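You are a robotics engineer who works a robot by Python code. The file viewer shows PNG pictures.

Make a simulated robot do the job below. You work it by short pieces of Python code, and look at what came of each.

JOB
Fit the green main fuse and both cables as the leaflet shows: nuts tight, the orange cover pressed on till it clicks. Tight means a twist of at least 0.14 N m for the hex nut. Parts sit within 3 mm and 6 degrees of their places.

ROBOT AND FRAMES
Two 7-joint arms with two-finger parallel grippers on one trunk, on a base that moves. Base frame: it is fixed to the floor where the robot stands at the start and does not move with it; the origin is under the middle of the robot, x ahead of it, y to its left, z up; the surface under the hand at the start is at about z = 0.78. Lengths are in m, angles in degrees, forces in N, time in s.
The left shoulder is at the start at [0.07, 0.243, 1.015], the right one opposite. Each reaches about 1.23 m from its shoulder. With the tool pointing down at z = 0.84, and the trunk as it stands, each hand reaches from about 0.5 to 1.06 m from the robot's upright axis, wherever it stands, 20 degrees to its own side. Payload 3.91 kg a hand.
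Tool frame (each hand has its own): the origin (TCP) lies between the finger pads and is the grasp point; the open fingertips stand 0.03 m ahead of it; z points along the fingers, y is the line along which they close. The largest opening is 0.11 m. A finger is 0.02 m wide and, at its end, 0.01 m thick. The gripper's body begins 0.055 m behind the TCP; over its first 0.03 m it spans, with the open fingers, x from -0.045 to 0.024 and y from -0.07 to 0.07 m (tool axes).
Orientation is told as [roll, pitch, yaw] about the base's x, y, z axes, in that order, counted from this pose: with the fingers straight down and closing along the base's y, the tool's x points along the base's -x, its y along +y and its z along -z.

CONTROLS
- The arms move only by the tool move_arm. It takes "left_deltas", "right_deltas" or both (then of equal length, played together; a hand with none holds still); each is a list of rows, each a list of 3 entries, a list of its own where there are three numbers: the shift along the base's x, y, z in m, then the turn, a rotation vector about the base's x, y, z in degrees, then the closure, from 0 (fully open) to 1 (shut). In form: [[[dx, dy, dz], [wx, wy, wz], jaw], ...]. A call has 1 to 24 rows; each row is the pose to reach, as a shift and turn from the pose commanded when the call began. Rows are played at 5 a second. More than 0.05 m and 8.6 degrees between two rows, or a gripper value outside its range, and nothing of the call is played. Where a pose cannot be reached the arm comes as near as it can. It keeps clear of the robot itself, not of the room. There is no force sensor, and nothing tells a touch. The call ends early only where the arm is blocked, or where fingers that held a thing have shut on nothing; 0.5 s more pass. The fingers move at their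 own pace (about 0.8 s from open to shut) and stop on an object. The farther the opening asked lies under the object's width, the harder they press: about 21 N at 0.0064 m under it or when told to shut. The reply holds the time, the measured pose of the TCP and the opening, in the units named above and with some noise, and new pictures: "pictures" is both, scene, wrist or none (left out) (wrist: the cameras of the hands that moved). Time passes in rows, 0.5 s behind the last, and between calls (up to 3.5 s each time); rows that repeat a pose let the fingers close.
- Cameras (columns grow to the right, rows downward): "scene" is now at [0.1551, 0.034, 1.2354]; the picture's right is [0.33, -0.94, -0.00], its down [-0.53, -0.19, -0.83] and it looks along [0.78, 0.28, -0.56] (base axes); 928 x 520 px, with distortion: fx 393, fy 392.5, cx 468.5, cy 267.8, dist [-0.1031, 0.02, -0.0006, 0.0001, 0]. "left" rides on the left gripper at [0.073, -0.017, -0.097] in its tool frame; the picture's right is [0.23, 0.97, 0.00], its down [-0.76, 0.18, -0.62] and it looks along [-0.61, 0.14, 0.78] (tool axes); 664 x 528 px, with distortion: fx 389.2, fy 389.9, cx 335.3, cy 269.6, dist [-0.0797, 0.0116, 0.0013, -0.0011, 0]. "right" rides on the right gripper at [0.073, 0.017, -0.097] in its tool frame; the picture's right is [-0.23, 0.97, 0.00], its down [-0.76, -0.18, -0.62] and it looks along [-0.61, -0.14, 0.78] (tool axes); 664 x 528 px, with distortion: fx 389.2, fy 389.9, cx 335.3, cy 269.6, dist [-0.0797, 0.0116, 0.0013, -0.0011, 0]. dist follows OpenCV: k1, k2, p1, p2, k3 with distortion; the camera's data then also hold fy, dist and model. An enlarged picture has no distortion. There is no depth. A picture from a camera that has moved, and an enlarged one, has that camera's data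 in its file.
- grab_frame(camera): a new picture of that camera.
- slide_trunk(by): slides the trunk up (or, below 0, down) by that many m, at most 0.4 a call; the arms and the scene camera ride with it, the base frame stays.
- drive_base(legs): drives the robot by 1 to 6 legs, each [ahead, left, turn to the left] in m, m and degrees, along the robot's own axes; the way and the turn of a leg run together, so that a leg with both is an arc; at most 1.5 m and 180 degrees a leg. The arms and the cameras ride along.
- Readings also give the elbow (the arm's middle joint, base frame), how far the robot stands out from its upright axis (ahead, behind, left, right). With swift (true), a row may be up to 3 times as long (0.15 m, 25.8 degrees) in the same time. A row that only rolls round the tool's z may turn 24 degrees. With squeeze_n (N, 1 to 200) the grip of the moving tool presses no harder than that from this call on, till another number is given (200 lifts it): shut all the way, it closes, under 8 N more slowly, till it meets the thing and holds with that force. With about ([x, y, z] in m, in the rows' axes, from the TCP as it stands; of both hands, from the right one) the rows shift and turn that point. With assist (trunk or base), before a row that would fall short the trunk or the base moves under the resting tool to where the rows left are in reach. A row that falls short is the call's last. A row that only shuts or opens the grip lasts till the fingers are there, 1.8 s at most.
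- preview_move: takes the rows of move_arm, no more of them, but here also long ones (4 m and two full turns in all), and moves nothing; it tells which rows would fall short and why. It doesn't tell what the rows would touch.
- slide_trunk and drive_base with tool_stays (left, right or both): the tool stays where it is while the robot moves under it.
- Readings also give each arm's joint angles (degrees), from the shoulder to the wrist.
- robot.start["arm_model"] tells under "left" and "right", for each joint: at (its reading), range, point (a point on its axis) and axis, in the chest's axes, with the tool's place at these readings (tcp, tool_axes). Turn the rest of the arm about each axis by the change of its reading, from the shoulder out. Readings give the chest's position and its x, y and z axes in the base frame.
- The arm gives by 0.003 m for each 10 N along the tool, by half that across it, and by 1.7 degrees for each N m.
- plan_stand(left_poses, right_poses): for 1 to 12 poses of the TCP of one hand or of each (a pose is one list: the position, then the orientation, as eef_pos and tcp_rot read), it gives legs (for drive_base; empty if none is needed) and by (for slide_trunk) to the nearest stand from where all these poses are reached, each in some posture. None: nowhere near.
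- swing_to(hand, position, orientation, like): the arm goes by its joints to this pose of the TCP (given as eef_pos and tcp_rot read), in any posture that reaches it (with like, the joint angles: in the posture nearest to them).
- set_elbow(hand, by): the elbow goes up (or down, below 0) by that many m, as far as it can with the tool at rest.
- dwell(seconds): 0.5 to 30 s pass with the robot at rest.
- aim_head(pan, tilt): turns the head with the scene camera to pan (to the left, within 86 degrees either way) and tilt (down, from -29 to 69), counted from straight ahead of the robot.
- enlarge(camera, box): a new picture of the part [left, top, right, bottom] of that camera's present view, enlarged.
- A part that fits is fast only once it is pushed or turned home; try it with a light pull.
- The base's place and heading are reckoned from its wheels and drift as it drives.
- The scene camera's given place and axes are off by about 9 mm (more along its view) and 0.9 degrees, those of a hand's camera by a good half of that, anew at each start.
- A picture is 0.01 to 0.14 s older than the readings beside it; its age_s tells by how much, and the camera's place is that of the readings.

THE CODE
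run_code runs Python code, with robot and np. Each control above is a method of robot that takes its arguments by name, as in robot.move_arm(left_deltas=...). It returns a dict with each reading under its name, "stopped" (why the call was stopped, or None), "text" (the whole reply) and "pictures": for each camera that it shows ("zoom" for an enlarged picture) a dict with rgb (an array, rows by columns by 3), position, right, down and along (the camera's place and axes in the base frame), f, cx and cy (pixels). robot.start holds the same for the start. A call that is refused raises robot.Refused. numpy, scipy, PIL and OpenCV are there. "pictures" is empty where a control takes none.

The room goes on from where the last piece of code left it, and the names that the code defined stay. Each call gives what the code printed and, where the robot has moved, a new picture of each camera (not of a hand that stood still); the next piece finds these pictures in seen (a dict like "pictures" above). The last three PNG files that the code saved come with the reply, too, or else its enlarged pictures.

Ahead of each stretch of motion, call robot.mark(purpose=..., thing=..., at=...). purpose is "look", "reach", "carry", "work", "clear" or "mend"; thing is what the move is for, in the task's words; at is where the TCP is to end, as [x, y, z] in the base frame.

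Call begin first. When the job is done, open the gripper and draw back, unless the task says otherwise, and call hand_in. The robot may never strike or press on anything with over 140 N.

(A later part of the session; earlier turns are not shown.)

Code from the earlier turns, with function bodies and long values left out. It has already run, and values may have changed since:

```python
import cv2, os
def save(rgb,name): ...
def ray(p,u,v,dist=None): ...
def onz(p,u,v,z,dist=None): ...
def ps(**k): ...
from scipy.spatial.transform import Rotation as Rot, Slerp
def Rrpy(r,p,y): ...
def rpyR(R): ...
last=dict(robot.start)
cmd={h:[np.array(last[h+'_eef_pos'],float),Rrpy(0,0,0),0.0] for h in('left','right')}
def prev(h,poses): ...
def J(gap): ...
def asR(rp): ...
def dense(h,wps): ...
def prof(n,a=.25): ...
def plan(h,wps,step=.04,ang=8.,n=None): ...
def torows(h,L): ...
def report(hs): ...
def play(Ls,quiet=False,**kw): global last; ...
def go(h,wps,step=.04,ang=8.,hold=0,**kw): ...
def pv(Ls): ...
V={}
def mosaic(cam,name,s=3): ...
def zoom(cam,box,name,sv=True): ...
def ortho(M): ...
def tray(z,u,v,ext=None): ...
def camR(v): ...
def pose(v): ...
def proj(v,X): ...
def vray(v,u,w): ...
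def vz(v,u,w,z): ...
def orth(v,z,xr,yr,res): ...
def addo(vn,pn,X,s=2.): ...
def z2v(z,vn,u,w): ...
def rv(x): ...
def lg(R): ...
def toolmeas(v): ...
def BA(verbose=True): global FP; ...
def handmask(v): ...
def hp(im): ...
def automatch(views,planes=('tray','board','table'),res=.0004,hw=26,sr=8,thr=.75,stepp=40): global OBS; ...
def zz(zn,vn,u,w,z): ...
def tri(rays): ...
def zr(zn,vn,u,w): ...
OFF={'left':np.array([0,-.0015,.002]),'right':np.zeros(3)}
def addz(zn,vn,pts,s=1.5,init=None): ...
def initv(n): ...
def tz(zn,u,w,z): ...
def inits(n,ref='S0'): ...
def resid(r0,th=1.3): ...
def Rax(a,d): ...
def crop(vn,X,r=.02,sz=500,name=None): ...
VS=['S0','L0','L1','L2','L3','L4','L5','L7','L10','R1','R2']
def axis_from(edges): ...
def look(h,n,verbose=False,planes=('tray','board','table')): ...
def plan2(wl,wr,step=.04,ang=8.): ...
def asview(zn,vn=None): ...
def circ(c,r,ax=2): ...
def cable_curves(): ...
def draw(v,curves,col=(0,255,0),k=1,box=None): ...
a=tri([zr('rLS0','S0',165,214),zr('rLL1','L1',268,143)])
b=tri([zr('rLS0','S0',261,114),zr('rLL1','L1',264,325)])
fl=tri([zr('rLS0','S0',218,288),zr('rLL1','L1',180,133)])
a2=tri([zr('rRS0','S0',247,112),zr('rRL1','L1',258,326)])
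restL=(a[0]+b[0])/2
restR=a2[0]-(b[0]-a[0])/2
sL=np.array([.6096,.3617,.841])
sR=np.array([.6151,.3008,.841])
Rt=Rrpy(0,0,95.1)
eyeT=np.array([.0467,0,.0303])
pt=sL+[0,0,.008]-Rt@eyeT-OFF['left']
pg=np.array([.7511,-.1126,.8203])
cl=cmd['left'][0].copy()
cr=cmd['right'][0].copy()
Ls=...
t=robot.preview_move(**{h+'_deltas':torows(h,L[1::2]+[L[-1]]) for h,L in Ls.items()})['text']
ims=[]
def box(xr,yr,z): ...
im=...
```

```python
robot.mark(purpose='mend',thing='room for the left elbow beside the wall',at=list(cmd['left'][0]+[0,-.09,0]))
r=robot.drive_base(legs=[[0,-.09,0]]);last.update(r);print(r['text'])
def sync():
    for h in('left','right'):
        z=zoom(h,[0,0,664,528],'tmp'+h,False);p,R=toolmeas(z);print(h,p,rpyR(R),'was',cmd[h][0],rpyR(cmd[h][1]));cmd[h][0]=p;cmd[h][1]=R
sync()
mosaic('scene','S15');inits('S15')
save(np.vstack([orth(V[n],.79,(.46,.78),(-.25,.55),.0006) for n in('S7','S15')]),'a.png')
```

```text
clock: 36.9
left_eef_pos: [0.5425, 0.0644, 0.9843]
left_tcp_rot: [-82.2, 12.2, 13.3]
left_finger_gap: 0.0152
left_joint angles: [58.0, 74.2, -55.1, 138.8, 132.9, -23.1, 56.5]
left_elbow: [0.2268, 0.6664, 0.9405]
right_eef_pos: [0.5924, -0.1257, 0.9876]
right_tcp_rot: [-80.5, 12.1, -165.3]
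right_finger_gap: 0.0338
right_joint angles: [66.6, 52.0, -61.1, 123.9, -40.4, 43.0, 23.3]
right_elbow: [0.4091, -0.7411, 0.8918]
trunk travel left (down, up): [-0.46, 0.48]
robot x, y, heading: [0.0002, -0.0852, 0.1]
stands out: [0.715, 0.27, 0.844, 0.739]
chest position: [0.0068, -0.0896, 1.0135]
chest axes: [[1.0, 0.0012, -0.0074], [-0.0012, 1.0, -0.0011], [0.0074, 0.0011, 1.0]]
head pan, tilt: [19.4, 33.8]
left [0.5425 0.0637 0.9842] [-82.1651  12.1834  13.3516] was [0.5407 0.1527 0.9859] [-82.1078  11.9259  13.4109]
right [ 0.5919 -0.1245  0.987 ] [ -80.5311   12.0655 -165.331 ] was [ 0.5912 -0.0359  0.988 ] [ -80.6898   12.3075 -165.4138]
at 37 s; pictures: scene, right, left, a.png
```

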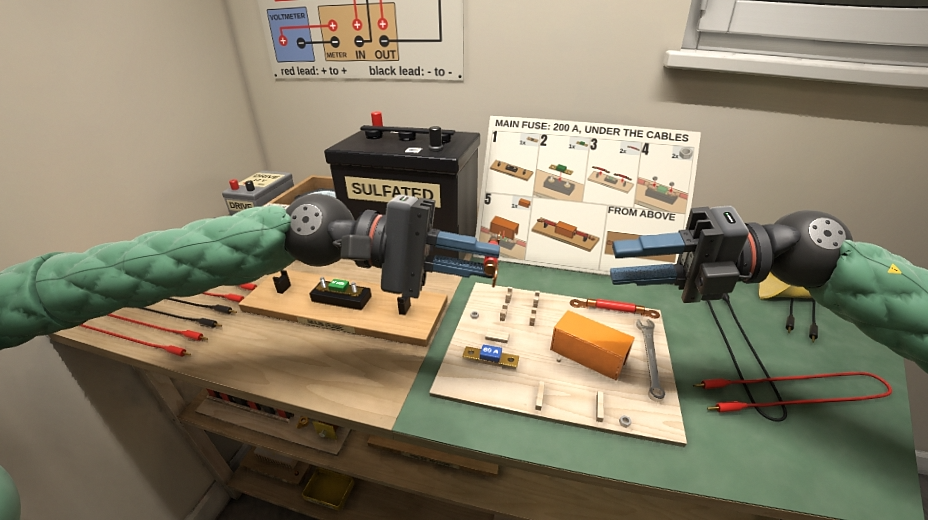

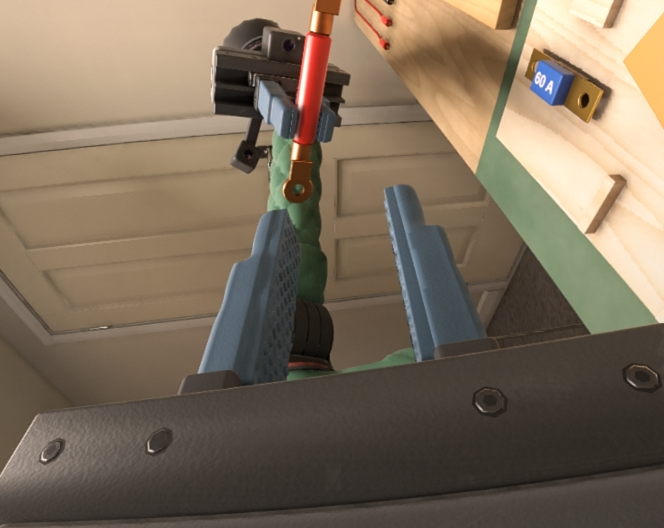

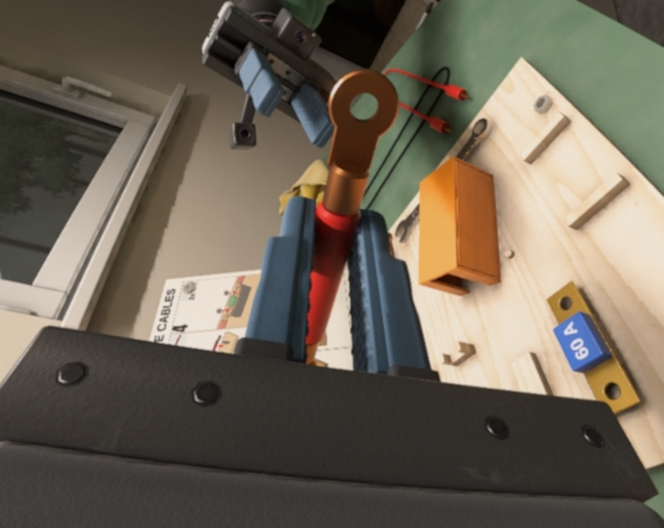

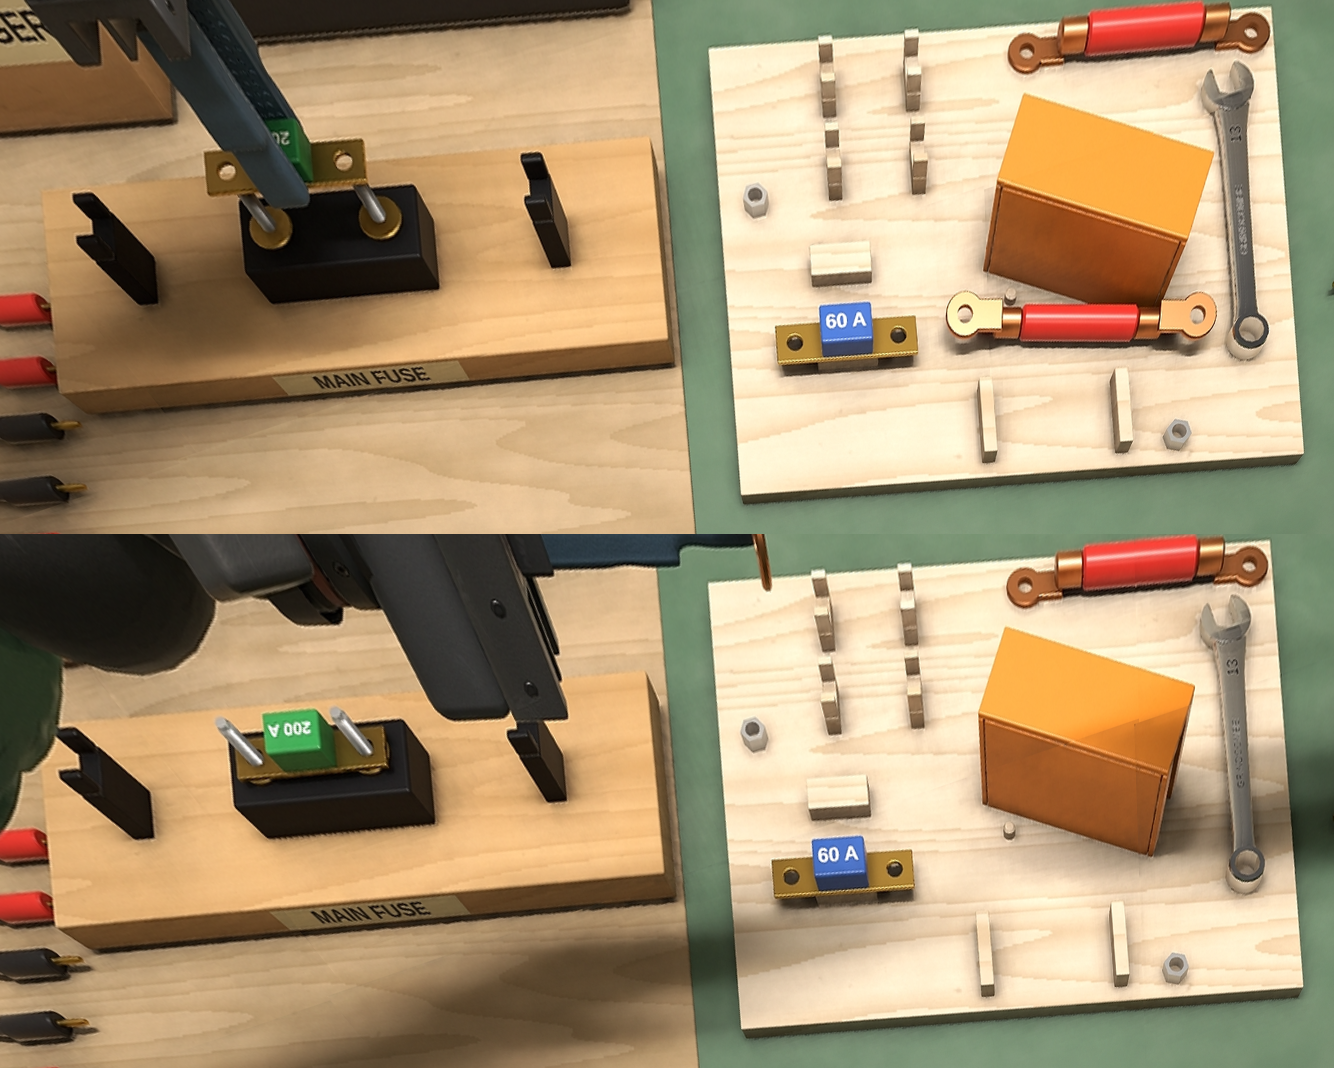

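```python
nw=np.array([-np.sin(np.radians(5)),np.cos(np.radians(5)),0]);pw=np.array([.4,.835,0])
for nm,q in(('handle',(436,285)),('frame outer',(400,222)),('frame inner',(400,250))):
    o,d=vray(V['R7'],2*q[0],2*q[1]);print(nm,o+d*((pw-o)@nw)/(d@nw))
AM=robot.start['arm_model']
def fk(h,q,rd=None):
    rd=rd or last;m=AM[h];R=np.eye(3);t=np.zeros(3);pts=[];axs=[]
    for i in range(7):
        p=np.array(m['point'][i]);a=np.array(m['axis'][i]);pts.append(R@p+t);axs.append(R@a);Ri=rv(a*np.radians(q[i]-m['at'][i]));t=R@(p-Ri@p)+t;R=R@Ri
    C=ortho(np.array(rd['chest axes']).T);c=np.array(rd['chest position'])
    return C@(R@m['tcp']+t)+c,C@R@ortho(np.array(m['tool_axes']).T),np.array(pts)@C.T+c,np.array(axs)@C.T
def simik(h,L,show=True):
    q=np.array(last[h+'_joint angles'],float);p0,Rr,_,_=fk(h,q);dp=cmd[h][0]-p0;out=[]
    for p,R,g in L:
        for it in range(30):
            P,Rq,pts,axs=fk(h,q);e=np.r_[p-dp-P,lg(R@Rq.T)];Jm=np.r_[np.cross(axs,P-pts).T,axs.T];q+=np.degrees(np.linalg.pinv(Jm)@e)*.3
        out.append(q.copy())
        if show: print(np.round(p,3),np.round(q),'elbow',np.round(pts[3],3),'to wall',round((pw-pts[3])@nw,3))
    return out
print(fk('left',last['left_joint angles'])[2][3],last['left_elbow'])
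Ls=plan2([(pt+[-.003,-.012,.035],Rt),(pt+[0,0,.003],Rt)],[(pg+[-.008,0,.09],[0,0,-84.4],J(.034)),(pg+[0,0,.04]-OFF['right'],[0,0,-84.4])],step=.035)
o=simik('left',Ls['left']);pv(Ls)
```

```text
handle [0.0241 0.8021 1.0479]
frame outer [0.1469 0.8129 1.0926]
frame inner [0.097  0.8085 1.1008]
[0.2276 0.6644 0.9389] [0.2268, 0.6664, 0.9405]
[0.544 0.072 0.984] [ 59.  75. -56. 139. 133. -24.  58.] elbow [0.221 0.668 0.946] to wall 0.151
[0.547 0.087 0.984] [ 60.  77. -56. 138. 132. -25.  61.] elbow [0.206 0.673 0.958] to wall 0.144
[0.55  0.11  0.983] [ 62.  80. -57. 138. 130. -27.  66.] elbow [0.186 0.679 0.973] to wall 0.136
[0.556 0.141 0.982] [ 64.  83. -58. 137. 127. -31.  73.] elbow [0.162 0.685 0.989] to wall 0.128
[0.562 0.175 0.98 ] [ 65.  86. -58. 136. 124. -36.  80.] elbow [0.139 0.689 1.003] to wall 0.122
[0.567 0.208 0.977] [ 67.  88. -58. 135. 120. -41.  87.] elbow [0.123 0.691 1.011] to wall 0.119
[0.573 0.238 0.973] [ 68.  89. -57. 133. 116. -48.  94.] elbow [0.114 0.692 1.016] to wall 0.117
[0.578 0.266 0.968] [ 68.  89. -57. 131. 113. -54. 100.] elbow [0.111 0.692 1.019] to wall 0.117
[0.582 0.292 0.963] [ 69.  89. -56. 130. 110. -61. 106.] elbow [0.113 0.692 1.019] to wall 0.117
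[0.586 0.315 0.956] [ 70.  88. -56. 128. 107. -68. 111.] elbow [0.119 0.692 1.017] to wall 0.118
[0.59  0.335 0.949] [ 70.  87. -56. 127. 104. -75. 116.] elbow [0.129 0.691 1.014] to wall 0.12
[0.594 0.354 0.942] [ 71.  86. -56. 125. 101. -82. 121.] elbow [0.142 0.689 1.009] to wall 0.123
[0.597 0.37  0.934] [ 71.  84. -57. 123.  98. -88. 125.] elbow [0.157 0.687 1.005] to wall 0.127
[0.6   0.383 0.925] [ 72.  82. -58. 122.  96. -95. 129.] elbow [0.174 0.683 1.   ] to wall 0.131
[0.602 0.393 0.917] [  72.   80.  -59.  120.   95. -101.  133.] elbow [0.189 0.68  0.995] to wall 0.136
[0.604 0.402 0.904] [  71.   80.  -60.  120.   93. -102.  134.] elbow [0.192 0.679 0.992] to wall 0.137
[0.605 0.407 0.889] [  70.   80.  -60.  119.   92. -101.  133.] elbow [0.187 0.68  0.991] to wall 0.136
[0.606 0.409 0.881] [  70.   81.  -61.  119.   92. -100.  133.] elbow [0.185 0.681 0.99 ] to wall 0.135
18 rows: every row is in reach
at 37 s; pictures: scene
```

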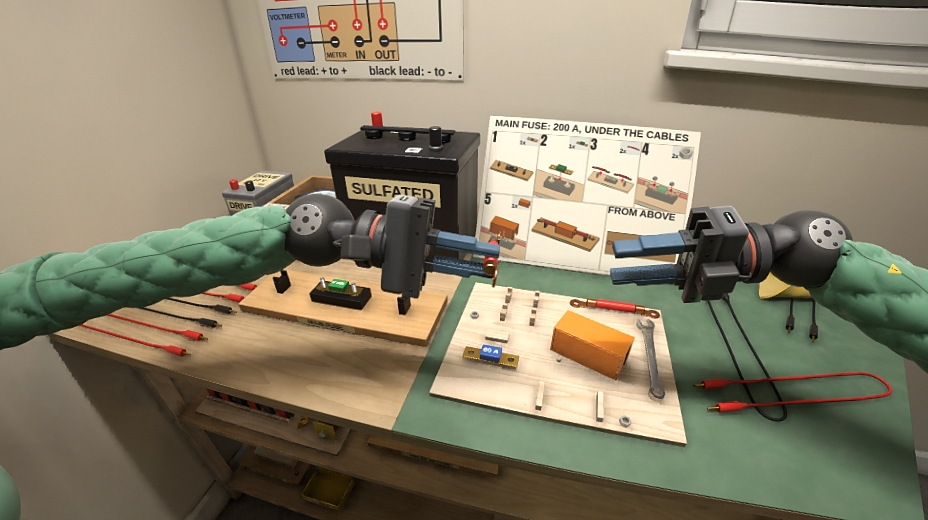

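```python
Rm=Slerp([0,1],Rot.from_matrix([cmd['left'][1],Rt]))(.85).as_matrix()
Ls=plan2([([.595,.23,.95],Rm),(pt+[-.001,-.012,.03],Rt),(pt+[0,0,.003],Rt)],[(pg+[-.008,0,.09],[0,0,-84.4],J(.034)),(pg+[0,0,.04]-OFF['right'],[0,0,-84.4])],step=.04)
o=simik('left',Ls['left'],False);dm=min((pw-fk('left',q)[2][3])@nw for q in o)
t=robot.preview_move(**{h+'_deltas':torows(h,L[1::2]+[L[-1]]) for h,L in Ls.items()})['text'];print(t,len(Ls['left']),dm)
if t.startswith('every') and dm>.128:
    robot.mark(purpose='carry',thing='cable onto the left stud',at=list(pt-[0,0,.026]))
    r=play(Ls,pictures='none');print(last['left_elbow'],last['stands out'])
    zoom('left',[300,50,430,190],'L14c');zoom('scene',[240,240,380,325],'S14');zoom('right',[220,20,480,300],'R6c')
```

```text
every row is in reach 21 0.1333407956161007
left t 41.7 pos [0.6015 0.4069 0.8793] rot [0.1, 0.2, 95.0] gap 0.0152 err mm [-4.2 -1.8 -2. ] deg [-0.2  0.1 -0.1] q [85.9, 81.9, -78.2, 120.1, 93.1, -96.7, 133.2] chest z 1.0137
right t 41.7 pos [ 0.7532 -0.1115  0.8587] rot [0.0, -0.2, -84.4] gap 0.0338 err mm [ 0.1  0.1 -0.6] deg [-0.2 -0.  -0. ] q [89.5, 30.6, -84.8, 102.6, -89.9, 94.8, -23.6] chest z 1.0137
[0.1824, 0.6793, 1.0123] [0.811, 0.27, 0.861, 0.562]
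at 42 s; pictures: scene, right, left, L14c.png, S14.png, R6c.png
```

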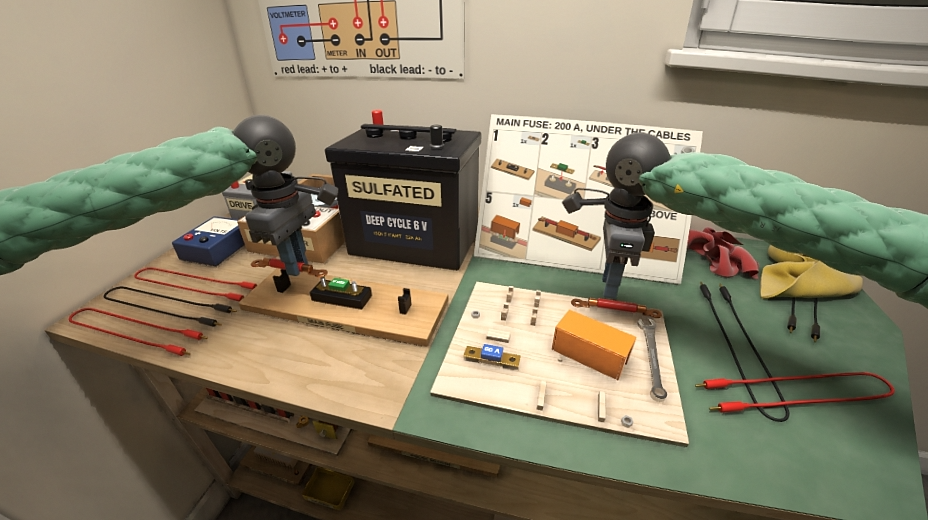

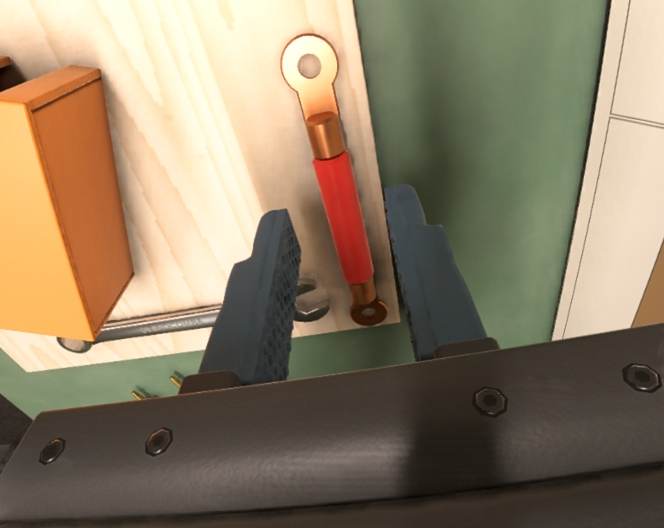

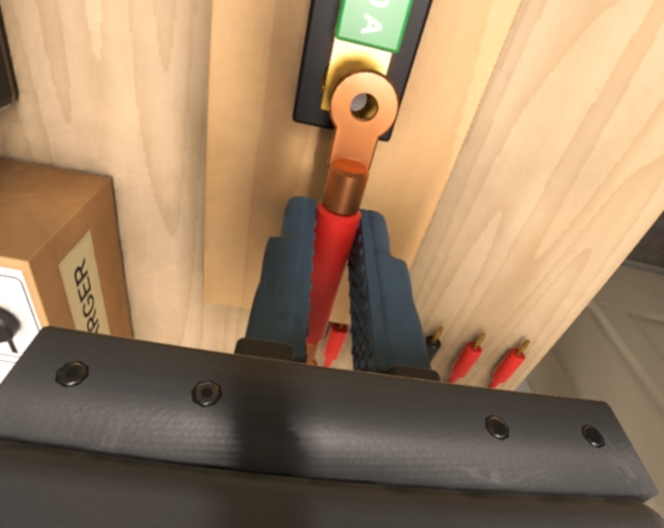

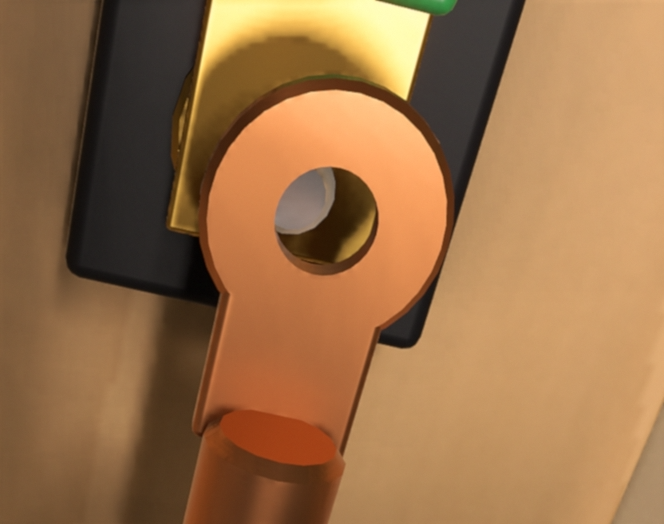

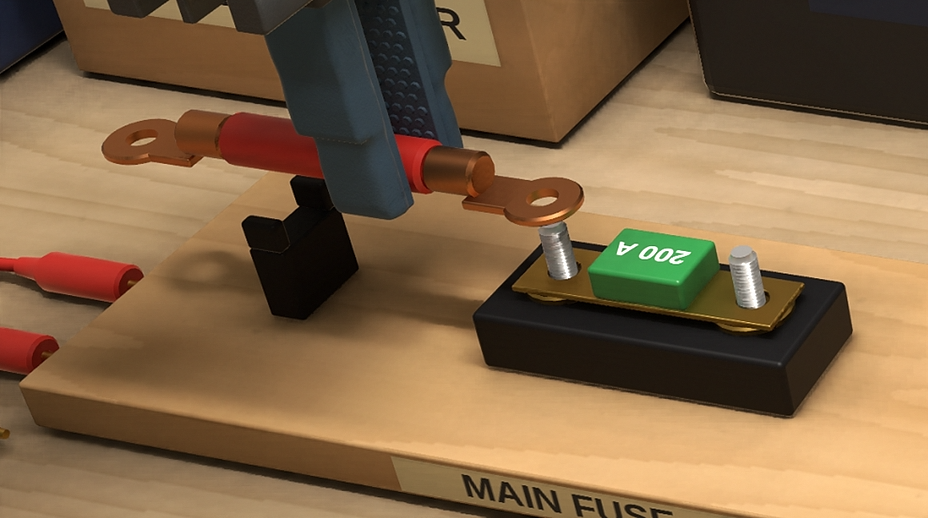

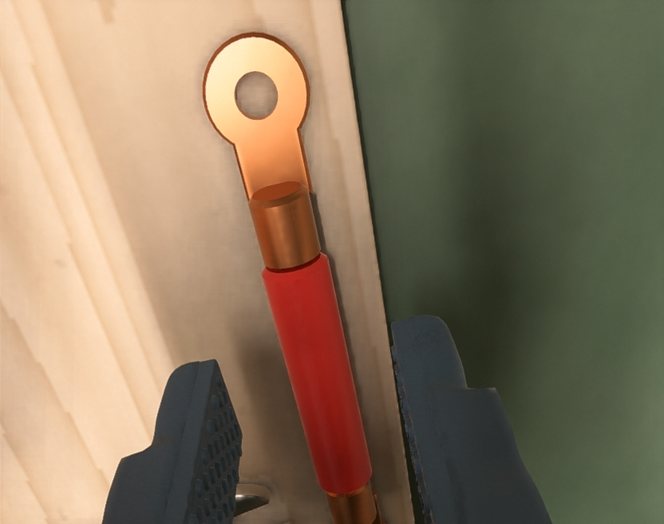

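```python
mosaic('scene','S14');inits('S14');VS.append('S14')
mosaic('right','R6');initv('R6');VS.append('R6')
look('left','L14')
automatch(VS);r0=BA()
vs=asview('S14','S14');vl=asview('L14c','L14')
e=tri([vray(vs,544.5,197),vray(vl,326.5,221)]);print('eye top',e, 'tool',V['L14']['TR'].T@(e[0]-V['L14']['Tp']))
print('far eye',vz(vs,143,137,e[0][2]),'stud L from hand',vz(vl,296,197,.841),'stud R scene',vz(vs,742.5,251,.841))
save(draw(vl,[circ(sL,.003),circ(sL-[0,0,.002],.004)],k=2),'a.png')
save(draw(vs,[circ(sL,.003),circ(sR,.003),circ(restL+[.0112,.001,0],.002),circ(restL-[.0112,.001,0],.002)],k=1),'b.png')
```

```text
tray {'S0': 55, 'L0': 2, 'L1': 17, 'L2': 23, 'L3': 9, 'L4': 9, 'L5': 7, 'L7': 0, 'L10': 4, 'R1': 3, 'R2': 16, 'R3': 7, 'R4': 4, 'S14': 54, 'R6': 5, 'L14': 0}
board {'S0': 27, 'L0': 4, 'L1': 24, 'L2': 1, 'L3': 0, 'L4': 0, 'L5': 0, 'L7': 0, 'L10': 10, 'R1': 0, 'R2': 0, 'R3': 0, 'R4': 0, 'S14': 25, 'R6': 0, 'L14': 1}
table {'S0': 190, 'L0': 62, 'L1': 48, 'L2': 0, 'L3': 0, 'L4': 0, 'L5': 0, 'L7': 94, 'L10': 76, 'R1': 0, 'R2': 0, 'R3': 0, 'R4': 0, 'S14': 170, 'R6': 0, 'L14': 61}
L14 TCP [0.6028 0.407  0.8796] rpy [ 0.12  0.13 94.94] vs cmd [-3.  -1.7 -1.7] [-0.14  0.11 -0.16]
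tray {'S0': 56, 'L0': 2, 'L1': 17, 'L2': 23, 'L3': 9, 'L4': 9, 'L5': 7, 'L7': 0, 'L10': 4, 'R1': 3, 'R2': 16, 'R3': 7, 'R4': 5, 'S14': 55, 'R6': 5, 'L14': 0}
board {'S0': 27, 'L0': 5, 'L1': 24, 'L2': 1, 'L3': 0, 'L4': 0, 'L5': 0, 'L7': 0, 'L10': 11, 'R1': 0, 'R2': 0, 'R3': 0, 'R4': 0, 'S14': 25, 'R6': 0, 'L14': 1}
table {'S0': 191, 'L0': 61, 'L1': 48, 'L2': 0, 'L3': 0, 'L4': 0, 'L5': 0, 'L7': 93, 'L10': 76, 'R1': 0, 'R2': 0, 'R3': 0, 'R4': 0, 'S14': 169, 'R6': 0, 'L14': 63}
it 9 rms 0.2938913317180828 n 1058 finger [0.0097 0.0008 0.0299] planes {'table': np.float64(0.7801), 'tray': np.float64(0.7892), 'board': np.float64(0.8002)}
left [ 6.28 -0.14 -2.3 ] [-0.2  -0.01  0.42]
right [ 0.65 -2.43  2.65] [-0.12  0.24 -0.31]
L0 [-0.3  0.1 -0. ] [-0.04  0.06 -0.03] vs cmd [ 0.9 -0.  -0.2] [-0.05  0.06 -0.03]
L1 [-0.5  0.   0. ] [-0.02 -0.01 -0.02] vs cmd [-0.5 -1.9  2.1] [ 0.04  0.21 -0.09]
L10 [ 0.1 -0.   0.4] [-0.01 -0.03  0.02] vs cmd [-0.2 -1.3  1. ] [-0.06 -0.12  0.04]
L14 [ 0.8 -0.1 -0.1] [ 0.06  0.02 -0.07] vs cmd [-3.  -1.7 -1.7] [-0.13  0.1  -0.16]
L2 [ 0.3 -0.4 -0.3] [0.04 0.05 0.  ] vs cmd [ 0.1 -2.1  2.6] [-0.   -0.18 -0.07]
L3 [ 0.1  0.9 -0.1] [ 0.02 -0.01  0.04] vs cmd [-0.7 -0.8  2.6] [0.26 0.07 0.23]
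L4 [-0.3 -0.2 -0.3] [-0.02 -0.    0.07] vs cmd [ 0.5 -1.3  2.3] [-0.11  0.12  0.29]
L5 [-0.   0.1  0.3] [ 0.01 -0.03  0.09] vs cmd [-0.2 -1.5  1.6] [-0.06  0.18  0.29]
L7 [-0.   0.3  0.2] [-0.01  0.02 -0.06] vs cmd [-0.5  0.   0. ] [ 0.09  0.15 -0.06]
R1 [-0.1  0.3  0.1] [0.02 0.   0.  ] vs cmd [-1.4 -1.   1.7] [-0.22  0.07  0.17]
R2 [ 0.1 -0.3 -0.1] [ 0.02 -0.05 -0.04] vs cmd [-3.6 -1.9  2.3] [-0.05  0.17  0.05]
R3 [ 0.3  0.1 -0.6] [ 0.01 -0.01 -0.01] vs cmd [-4.9 -0.3  0.6] [ 0.11  0.21 -0.24]
R4 [-0.2  0.1 -0. ] [-0.01  0.03  0.08] vs cmd [-3.4 -1.4  1.1] [ 0.15  0.16 -0.19]
R6 [-0.5 -0.7  0.7] [-0.03  0.03  0.03] vs cmd [-0.5 -0.2  0.1] [-0.29  0.01 -0.01]
S0 [17.3 -3.8 -3.8] [ 0.13 -0.38 -0.5 ]
S14 [17.1 -3.6 -3.6] [ 0.13 -0.38 -0.56]
eye top (array([0.607 , 0.3599, 0.8521]), [np.float64(0.43), np.float64(0.43)]) tool [ 0.0472 -0.0002  0.0276]
far eye [0.5947 0.4931 0.8521] stud L from hand [0.6085 0.3618 0.841 ] stud R scene [0.6154 0.3009 0.841 ]
at 42 s; pictures: a.png, b.png
```

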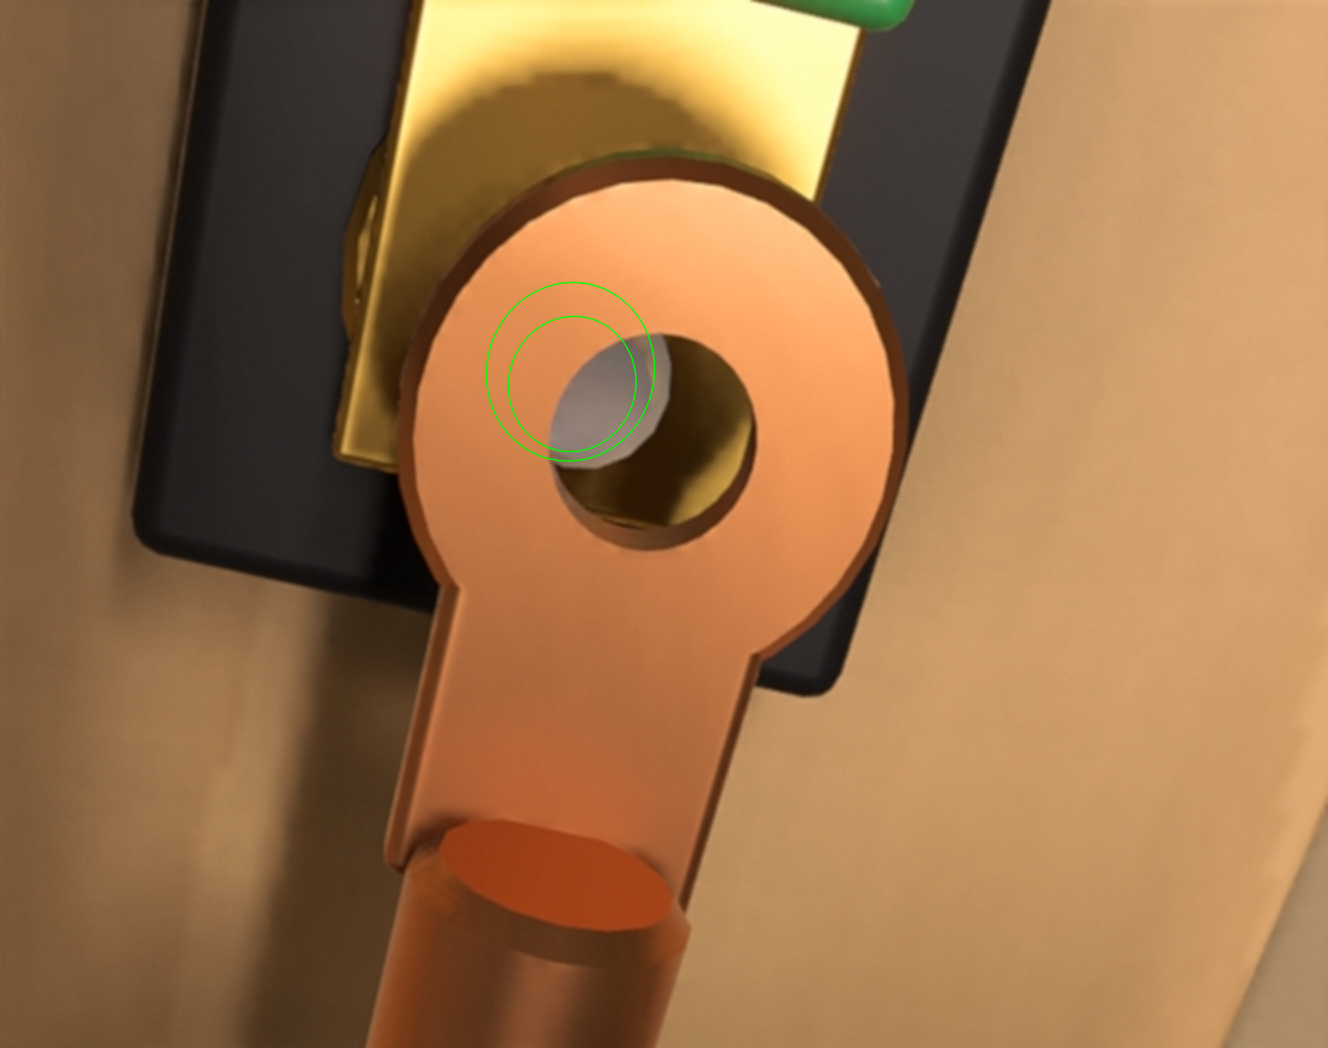

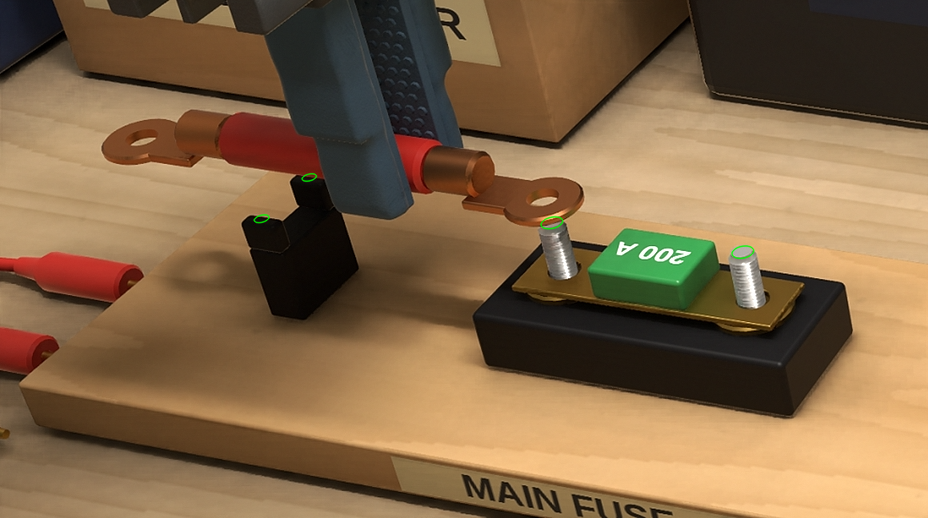

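```python
c=cmd['left'][0].copy()
r=go('left',[(c+[.0024,.0018,-.0075],[0,0,95.3])],step=.005,pictures='none')
zoom('left',[300,50,430,190],'L15c');zoom('scene',[240,240,380,325],'S15')
```

```text
rows 2
left t 42.6 pos [0.6074 0.4094 0.8721] rot [0.1, 0.2, 95.0] gap 0.0152 err mm [-0.7 -1.1 -1.7] deg [-0.2  0.1 -0.3] q [85.4, 81.7, -78.4, 119.5, 92.6, -96.1, 132.8] chest z 1.0137
at 43 s; pictures: scene, left, L15c.png, S15.png
```

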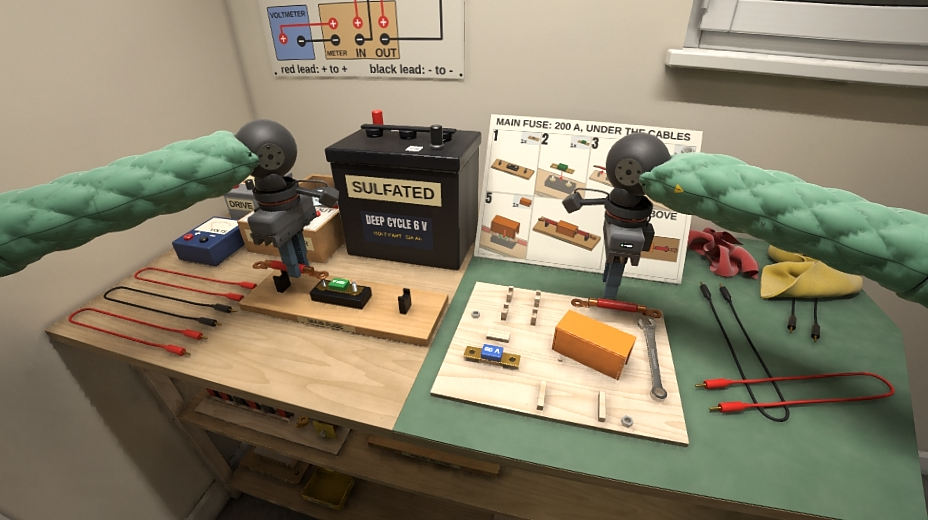

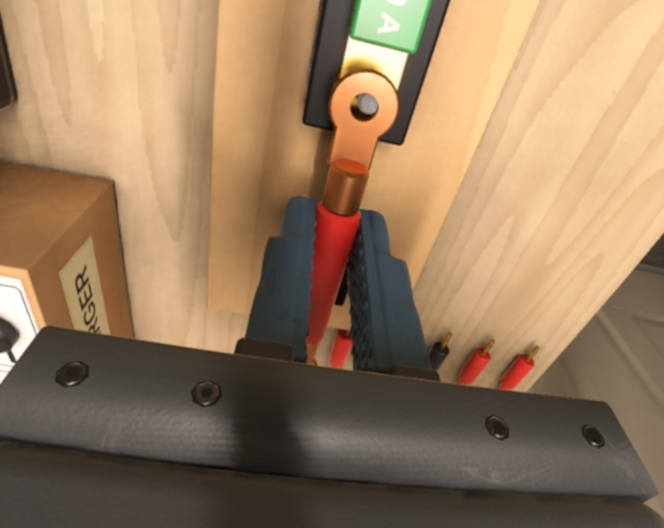

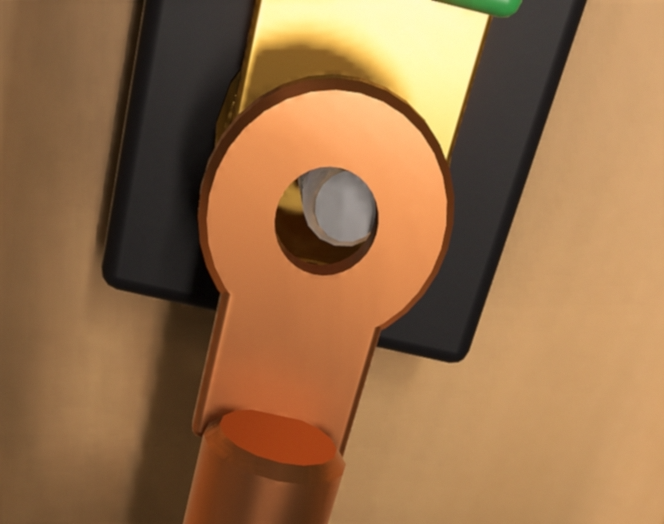

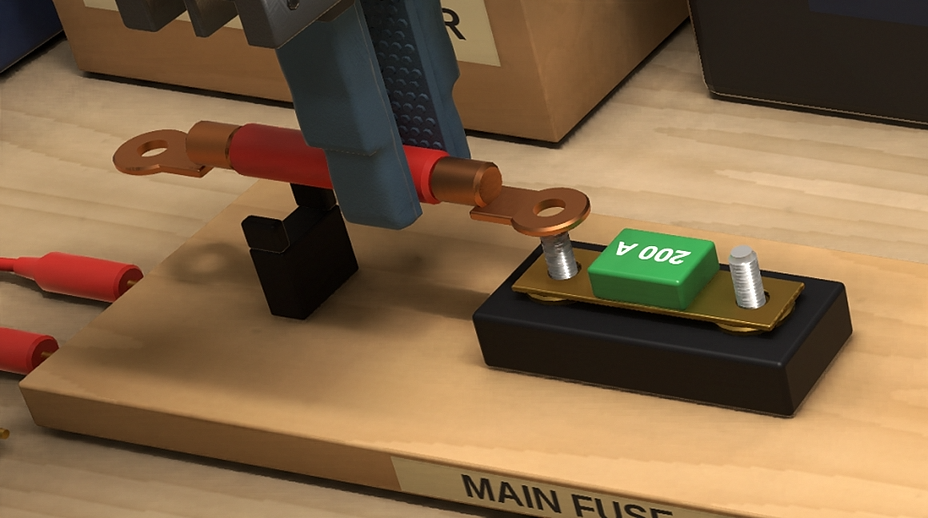

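```python
d=tz('L15c',347,207,.0312)-tz('L15c',326.5,221,.0276);d[2]=0;d=cmd['left'][1]@d;print(d)
c=cmd['left'][0].copy()
L=[(c+d,cmd['left'][1],1.),(c+d+[0,0,-.001],cmd['left'][1],1.),(c+d+[0,0,-.003],cmd['left'][1],1.)]
r=play({'left':L},pictures='none')
zoom('left',[300,50,430,190],'L16c');zoom('scene',[240,240,380,325],'S16')
```

```text
[-0.0019 -0.0008  0.    ]
left t 43.5 pos [0.6053 0.4095 0.8685] rot [0.1, 0.2, 95.0] gap 0.0152 err mm [-1.  -0.2 -2.3] deg [-0.2  0.1 -0.3] q [85.1, 81.9, -78.5, 119.7, 92.5, -95.8, 132.9] chest z 1.0137
at 44 s; pictures: scene, left, L16c.png, S16.png
```

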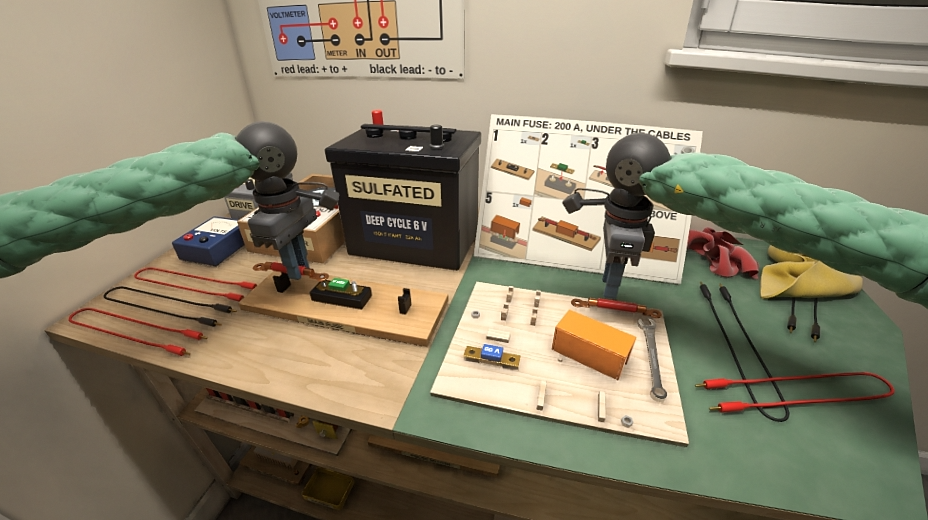

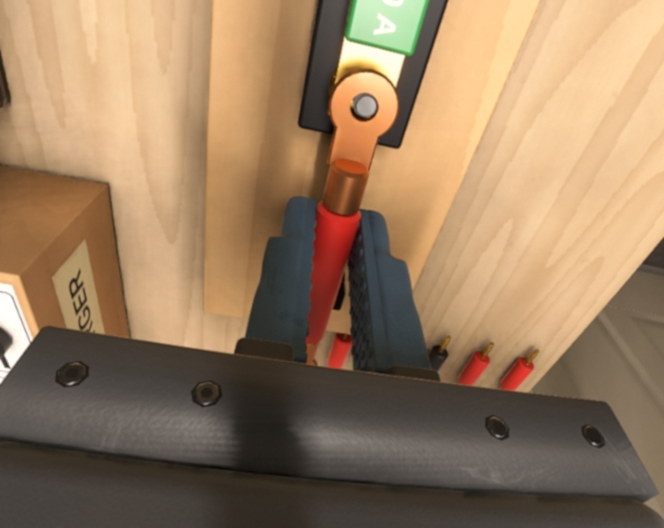

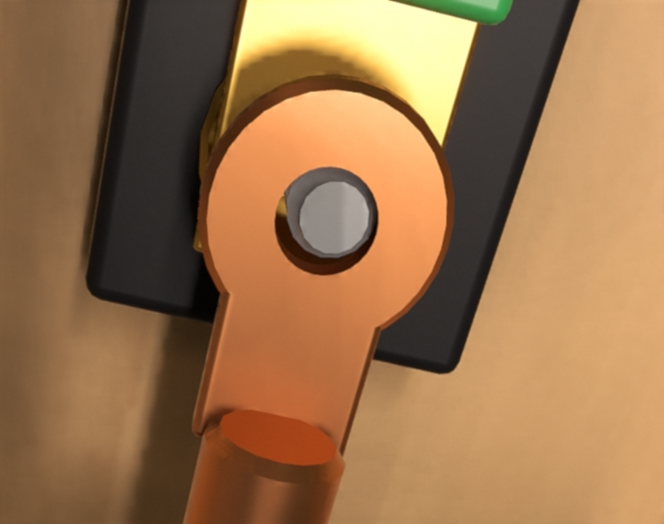

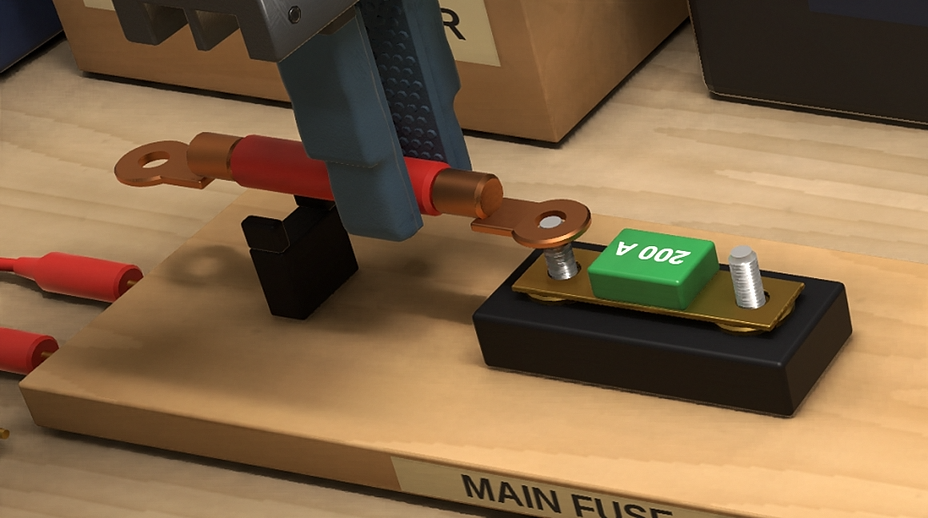

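```python
c=cmd['left'][0].copy()
r=go('left',[(c+[-.0004,-.0002,-.003],None),(c+[-.0004,-.0002,-.0158],None)],step=.006,pictures='none')
zoom('left',[300,50,430,190],'L17c');zoom('scene',[240,240,380,325],'S17')
```

```text
rows 4
left t 44.6 pos [0.6062 0.4092 0.8551] rot [0.0, 0.1, 95.1] gap 0.0152 err mm [ 0.3 -0.3  0.1] deg [-0.1 -0.  -0.2] q [84.0, 81.9, -78.9, 119.9, 91.5, -94.6, 132.9] chest z 1.0137
at 45 s; pictures: scene, left, L17c.png, S17.png
```

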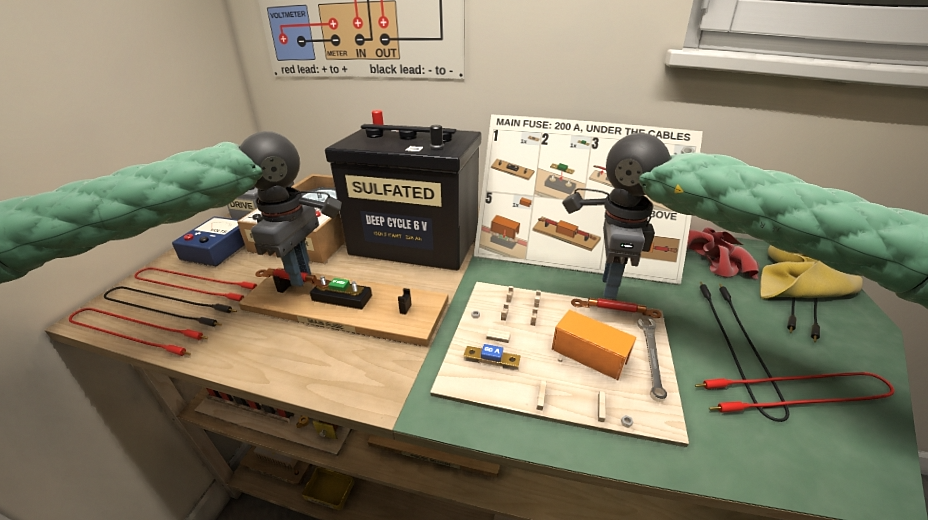

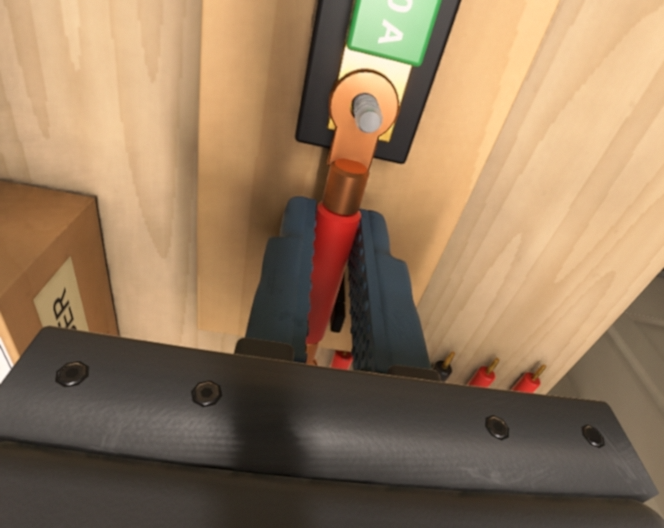

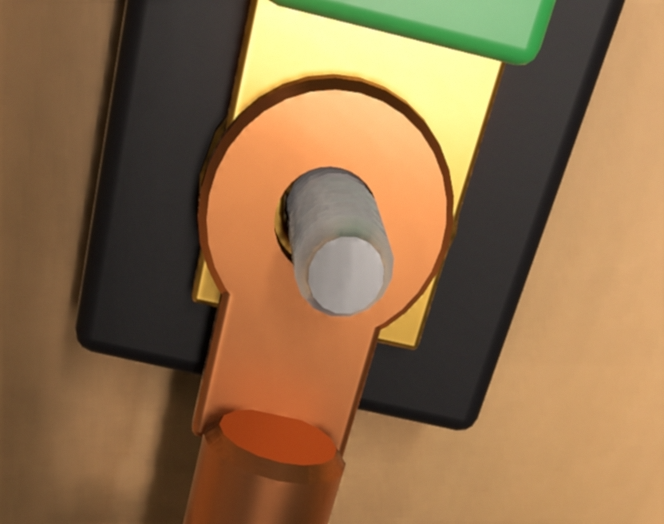

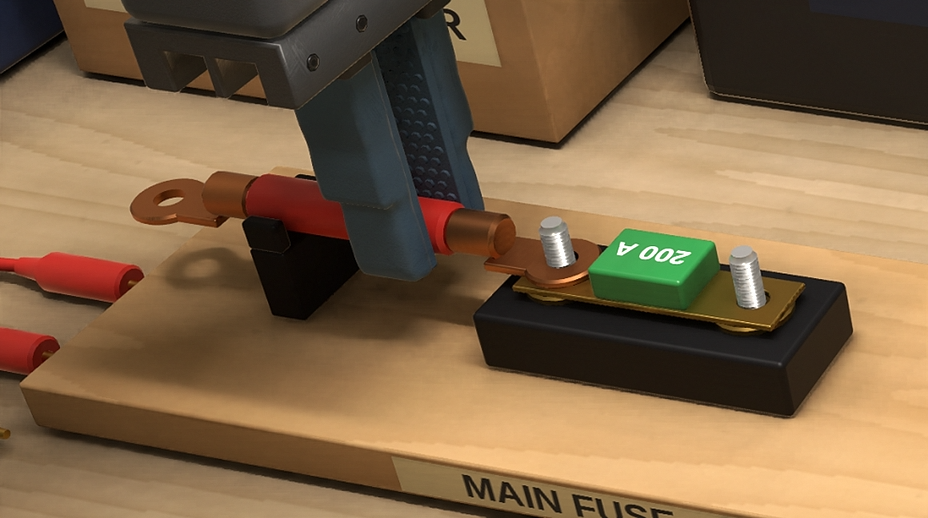

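```python
robot.mark(purpose='clear',thing='cable on the left stud',at=[.62,.42,1.0])
r=go('left',[(cmd['left'][0],None,J(.032))],pictures='none')
r=go('left',[(cmd['left'][0]+[0,0,.035],None),([.62,.42,1.0],[0,0,20])],step=.035,pictures='none')
print(last['left_elbow'])
zoom('scene',[240,240,380,325],'S18')
e1=zz('R6c','R6',256,96,.792);print(e1)
pg=np.r_[(e1+Rrpy(0,0,-84.4)@[-.047,0,0])[:2],.8203];print(pg)
OFF['right']=np.array([-.0005,-.0002,.0003])
robot.mark(purpose='reach',thing='second cable',at=list(pg))
r=go('right',[(pg+[0,0,.018]-OFF['right'],[0,0,-84.4],J(.03))],step=.015,pictures='none')
zoom('right',[220,20,480,340],'R8c')
```

```text
rows 1
left t 45.4 pos [0.6055 0.4093 0.8542] rot [0.0, 0.2, 95.1] gap 0.0323 err mm [-0.4 -0.2 -0.8] deg [-0.2 -0.  -0.2] q [83.9, 81.9, -78.9, 119.8, 91.4, -94.5, 132.8] chest z 1.0137
rows 13
left t 48.3 pos [0.6192 0.4197 0.9982] rot [-0.3, -0.3, 19.9] gap 0.0323 err mm [-0.8 -0.3 -1.8] deg [-0.2 -0.4 -0.1] q [93.9, 78.5, -73.4, 114.5, 99.0, -107.5, 57.3] chest z 1.0144
[0.2111, 0.675, 1.0333]
[ 0.7468 -0.0647  0.792 ]
[ 0.7514 -0.1115  0.8203]
rows 2
right t 49.1 pos [ 0.7517 -0.112   0.8389] rot [-0.1, -0.3, -84.4] gap 0.0311 err mm [-0.2 -0.7  0.9] deg [-0.3  0.1 -0. ] q [88.3, 30.7, -85.5, 102.8, -91.1, 93.8, -23.5] chest z 1.0145
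at 49 s; pictures: scene, right, left, S18.png, R8c.png
```

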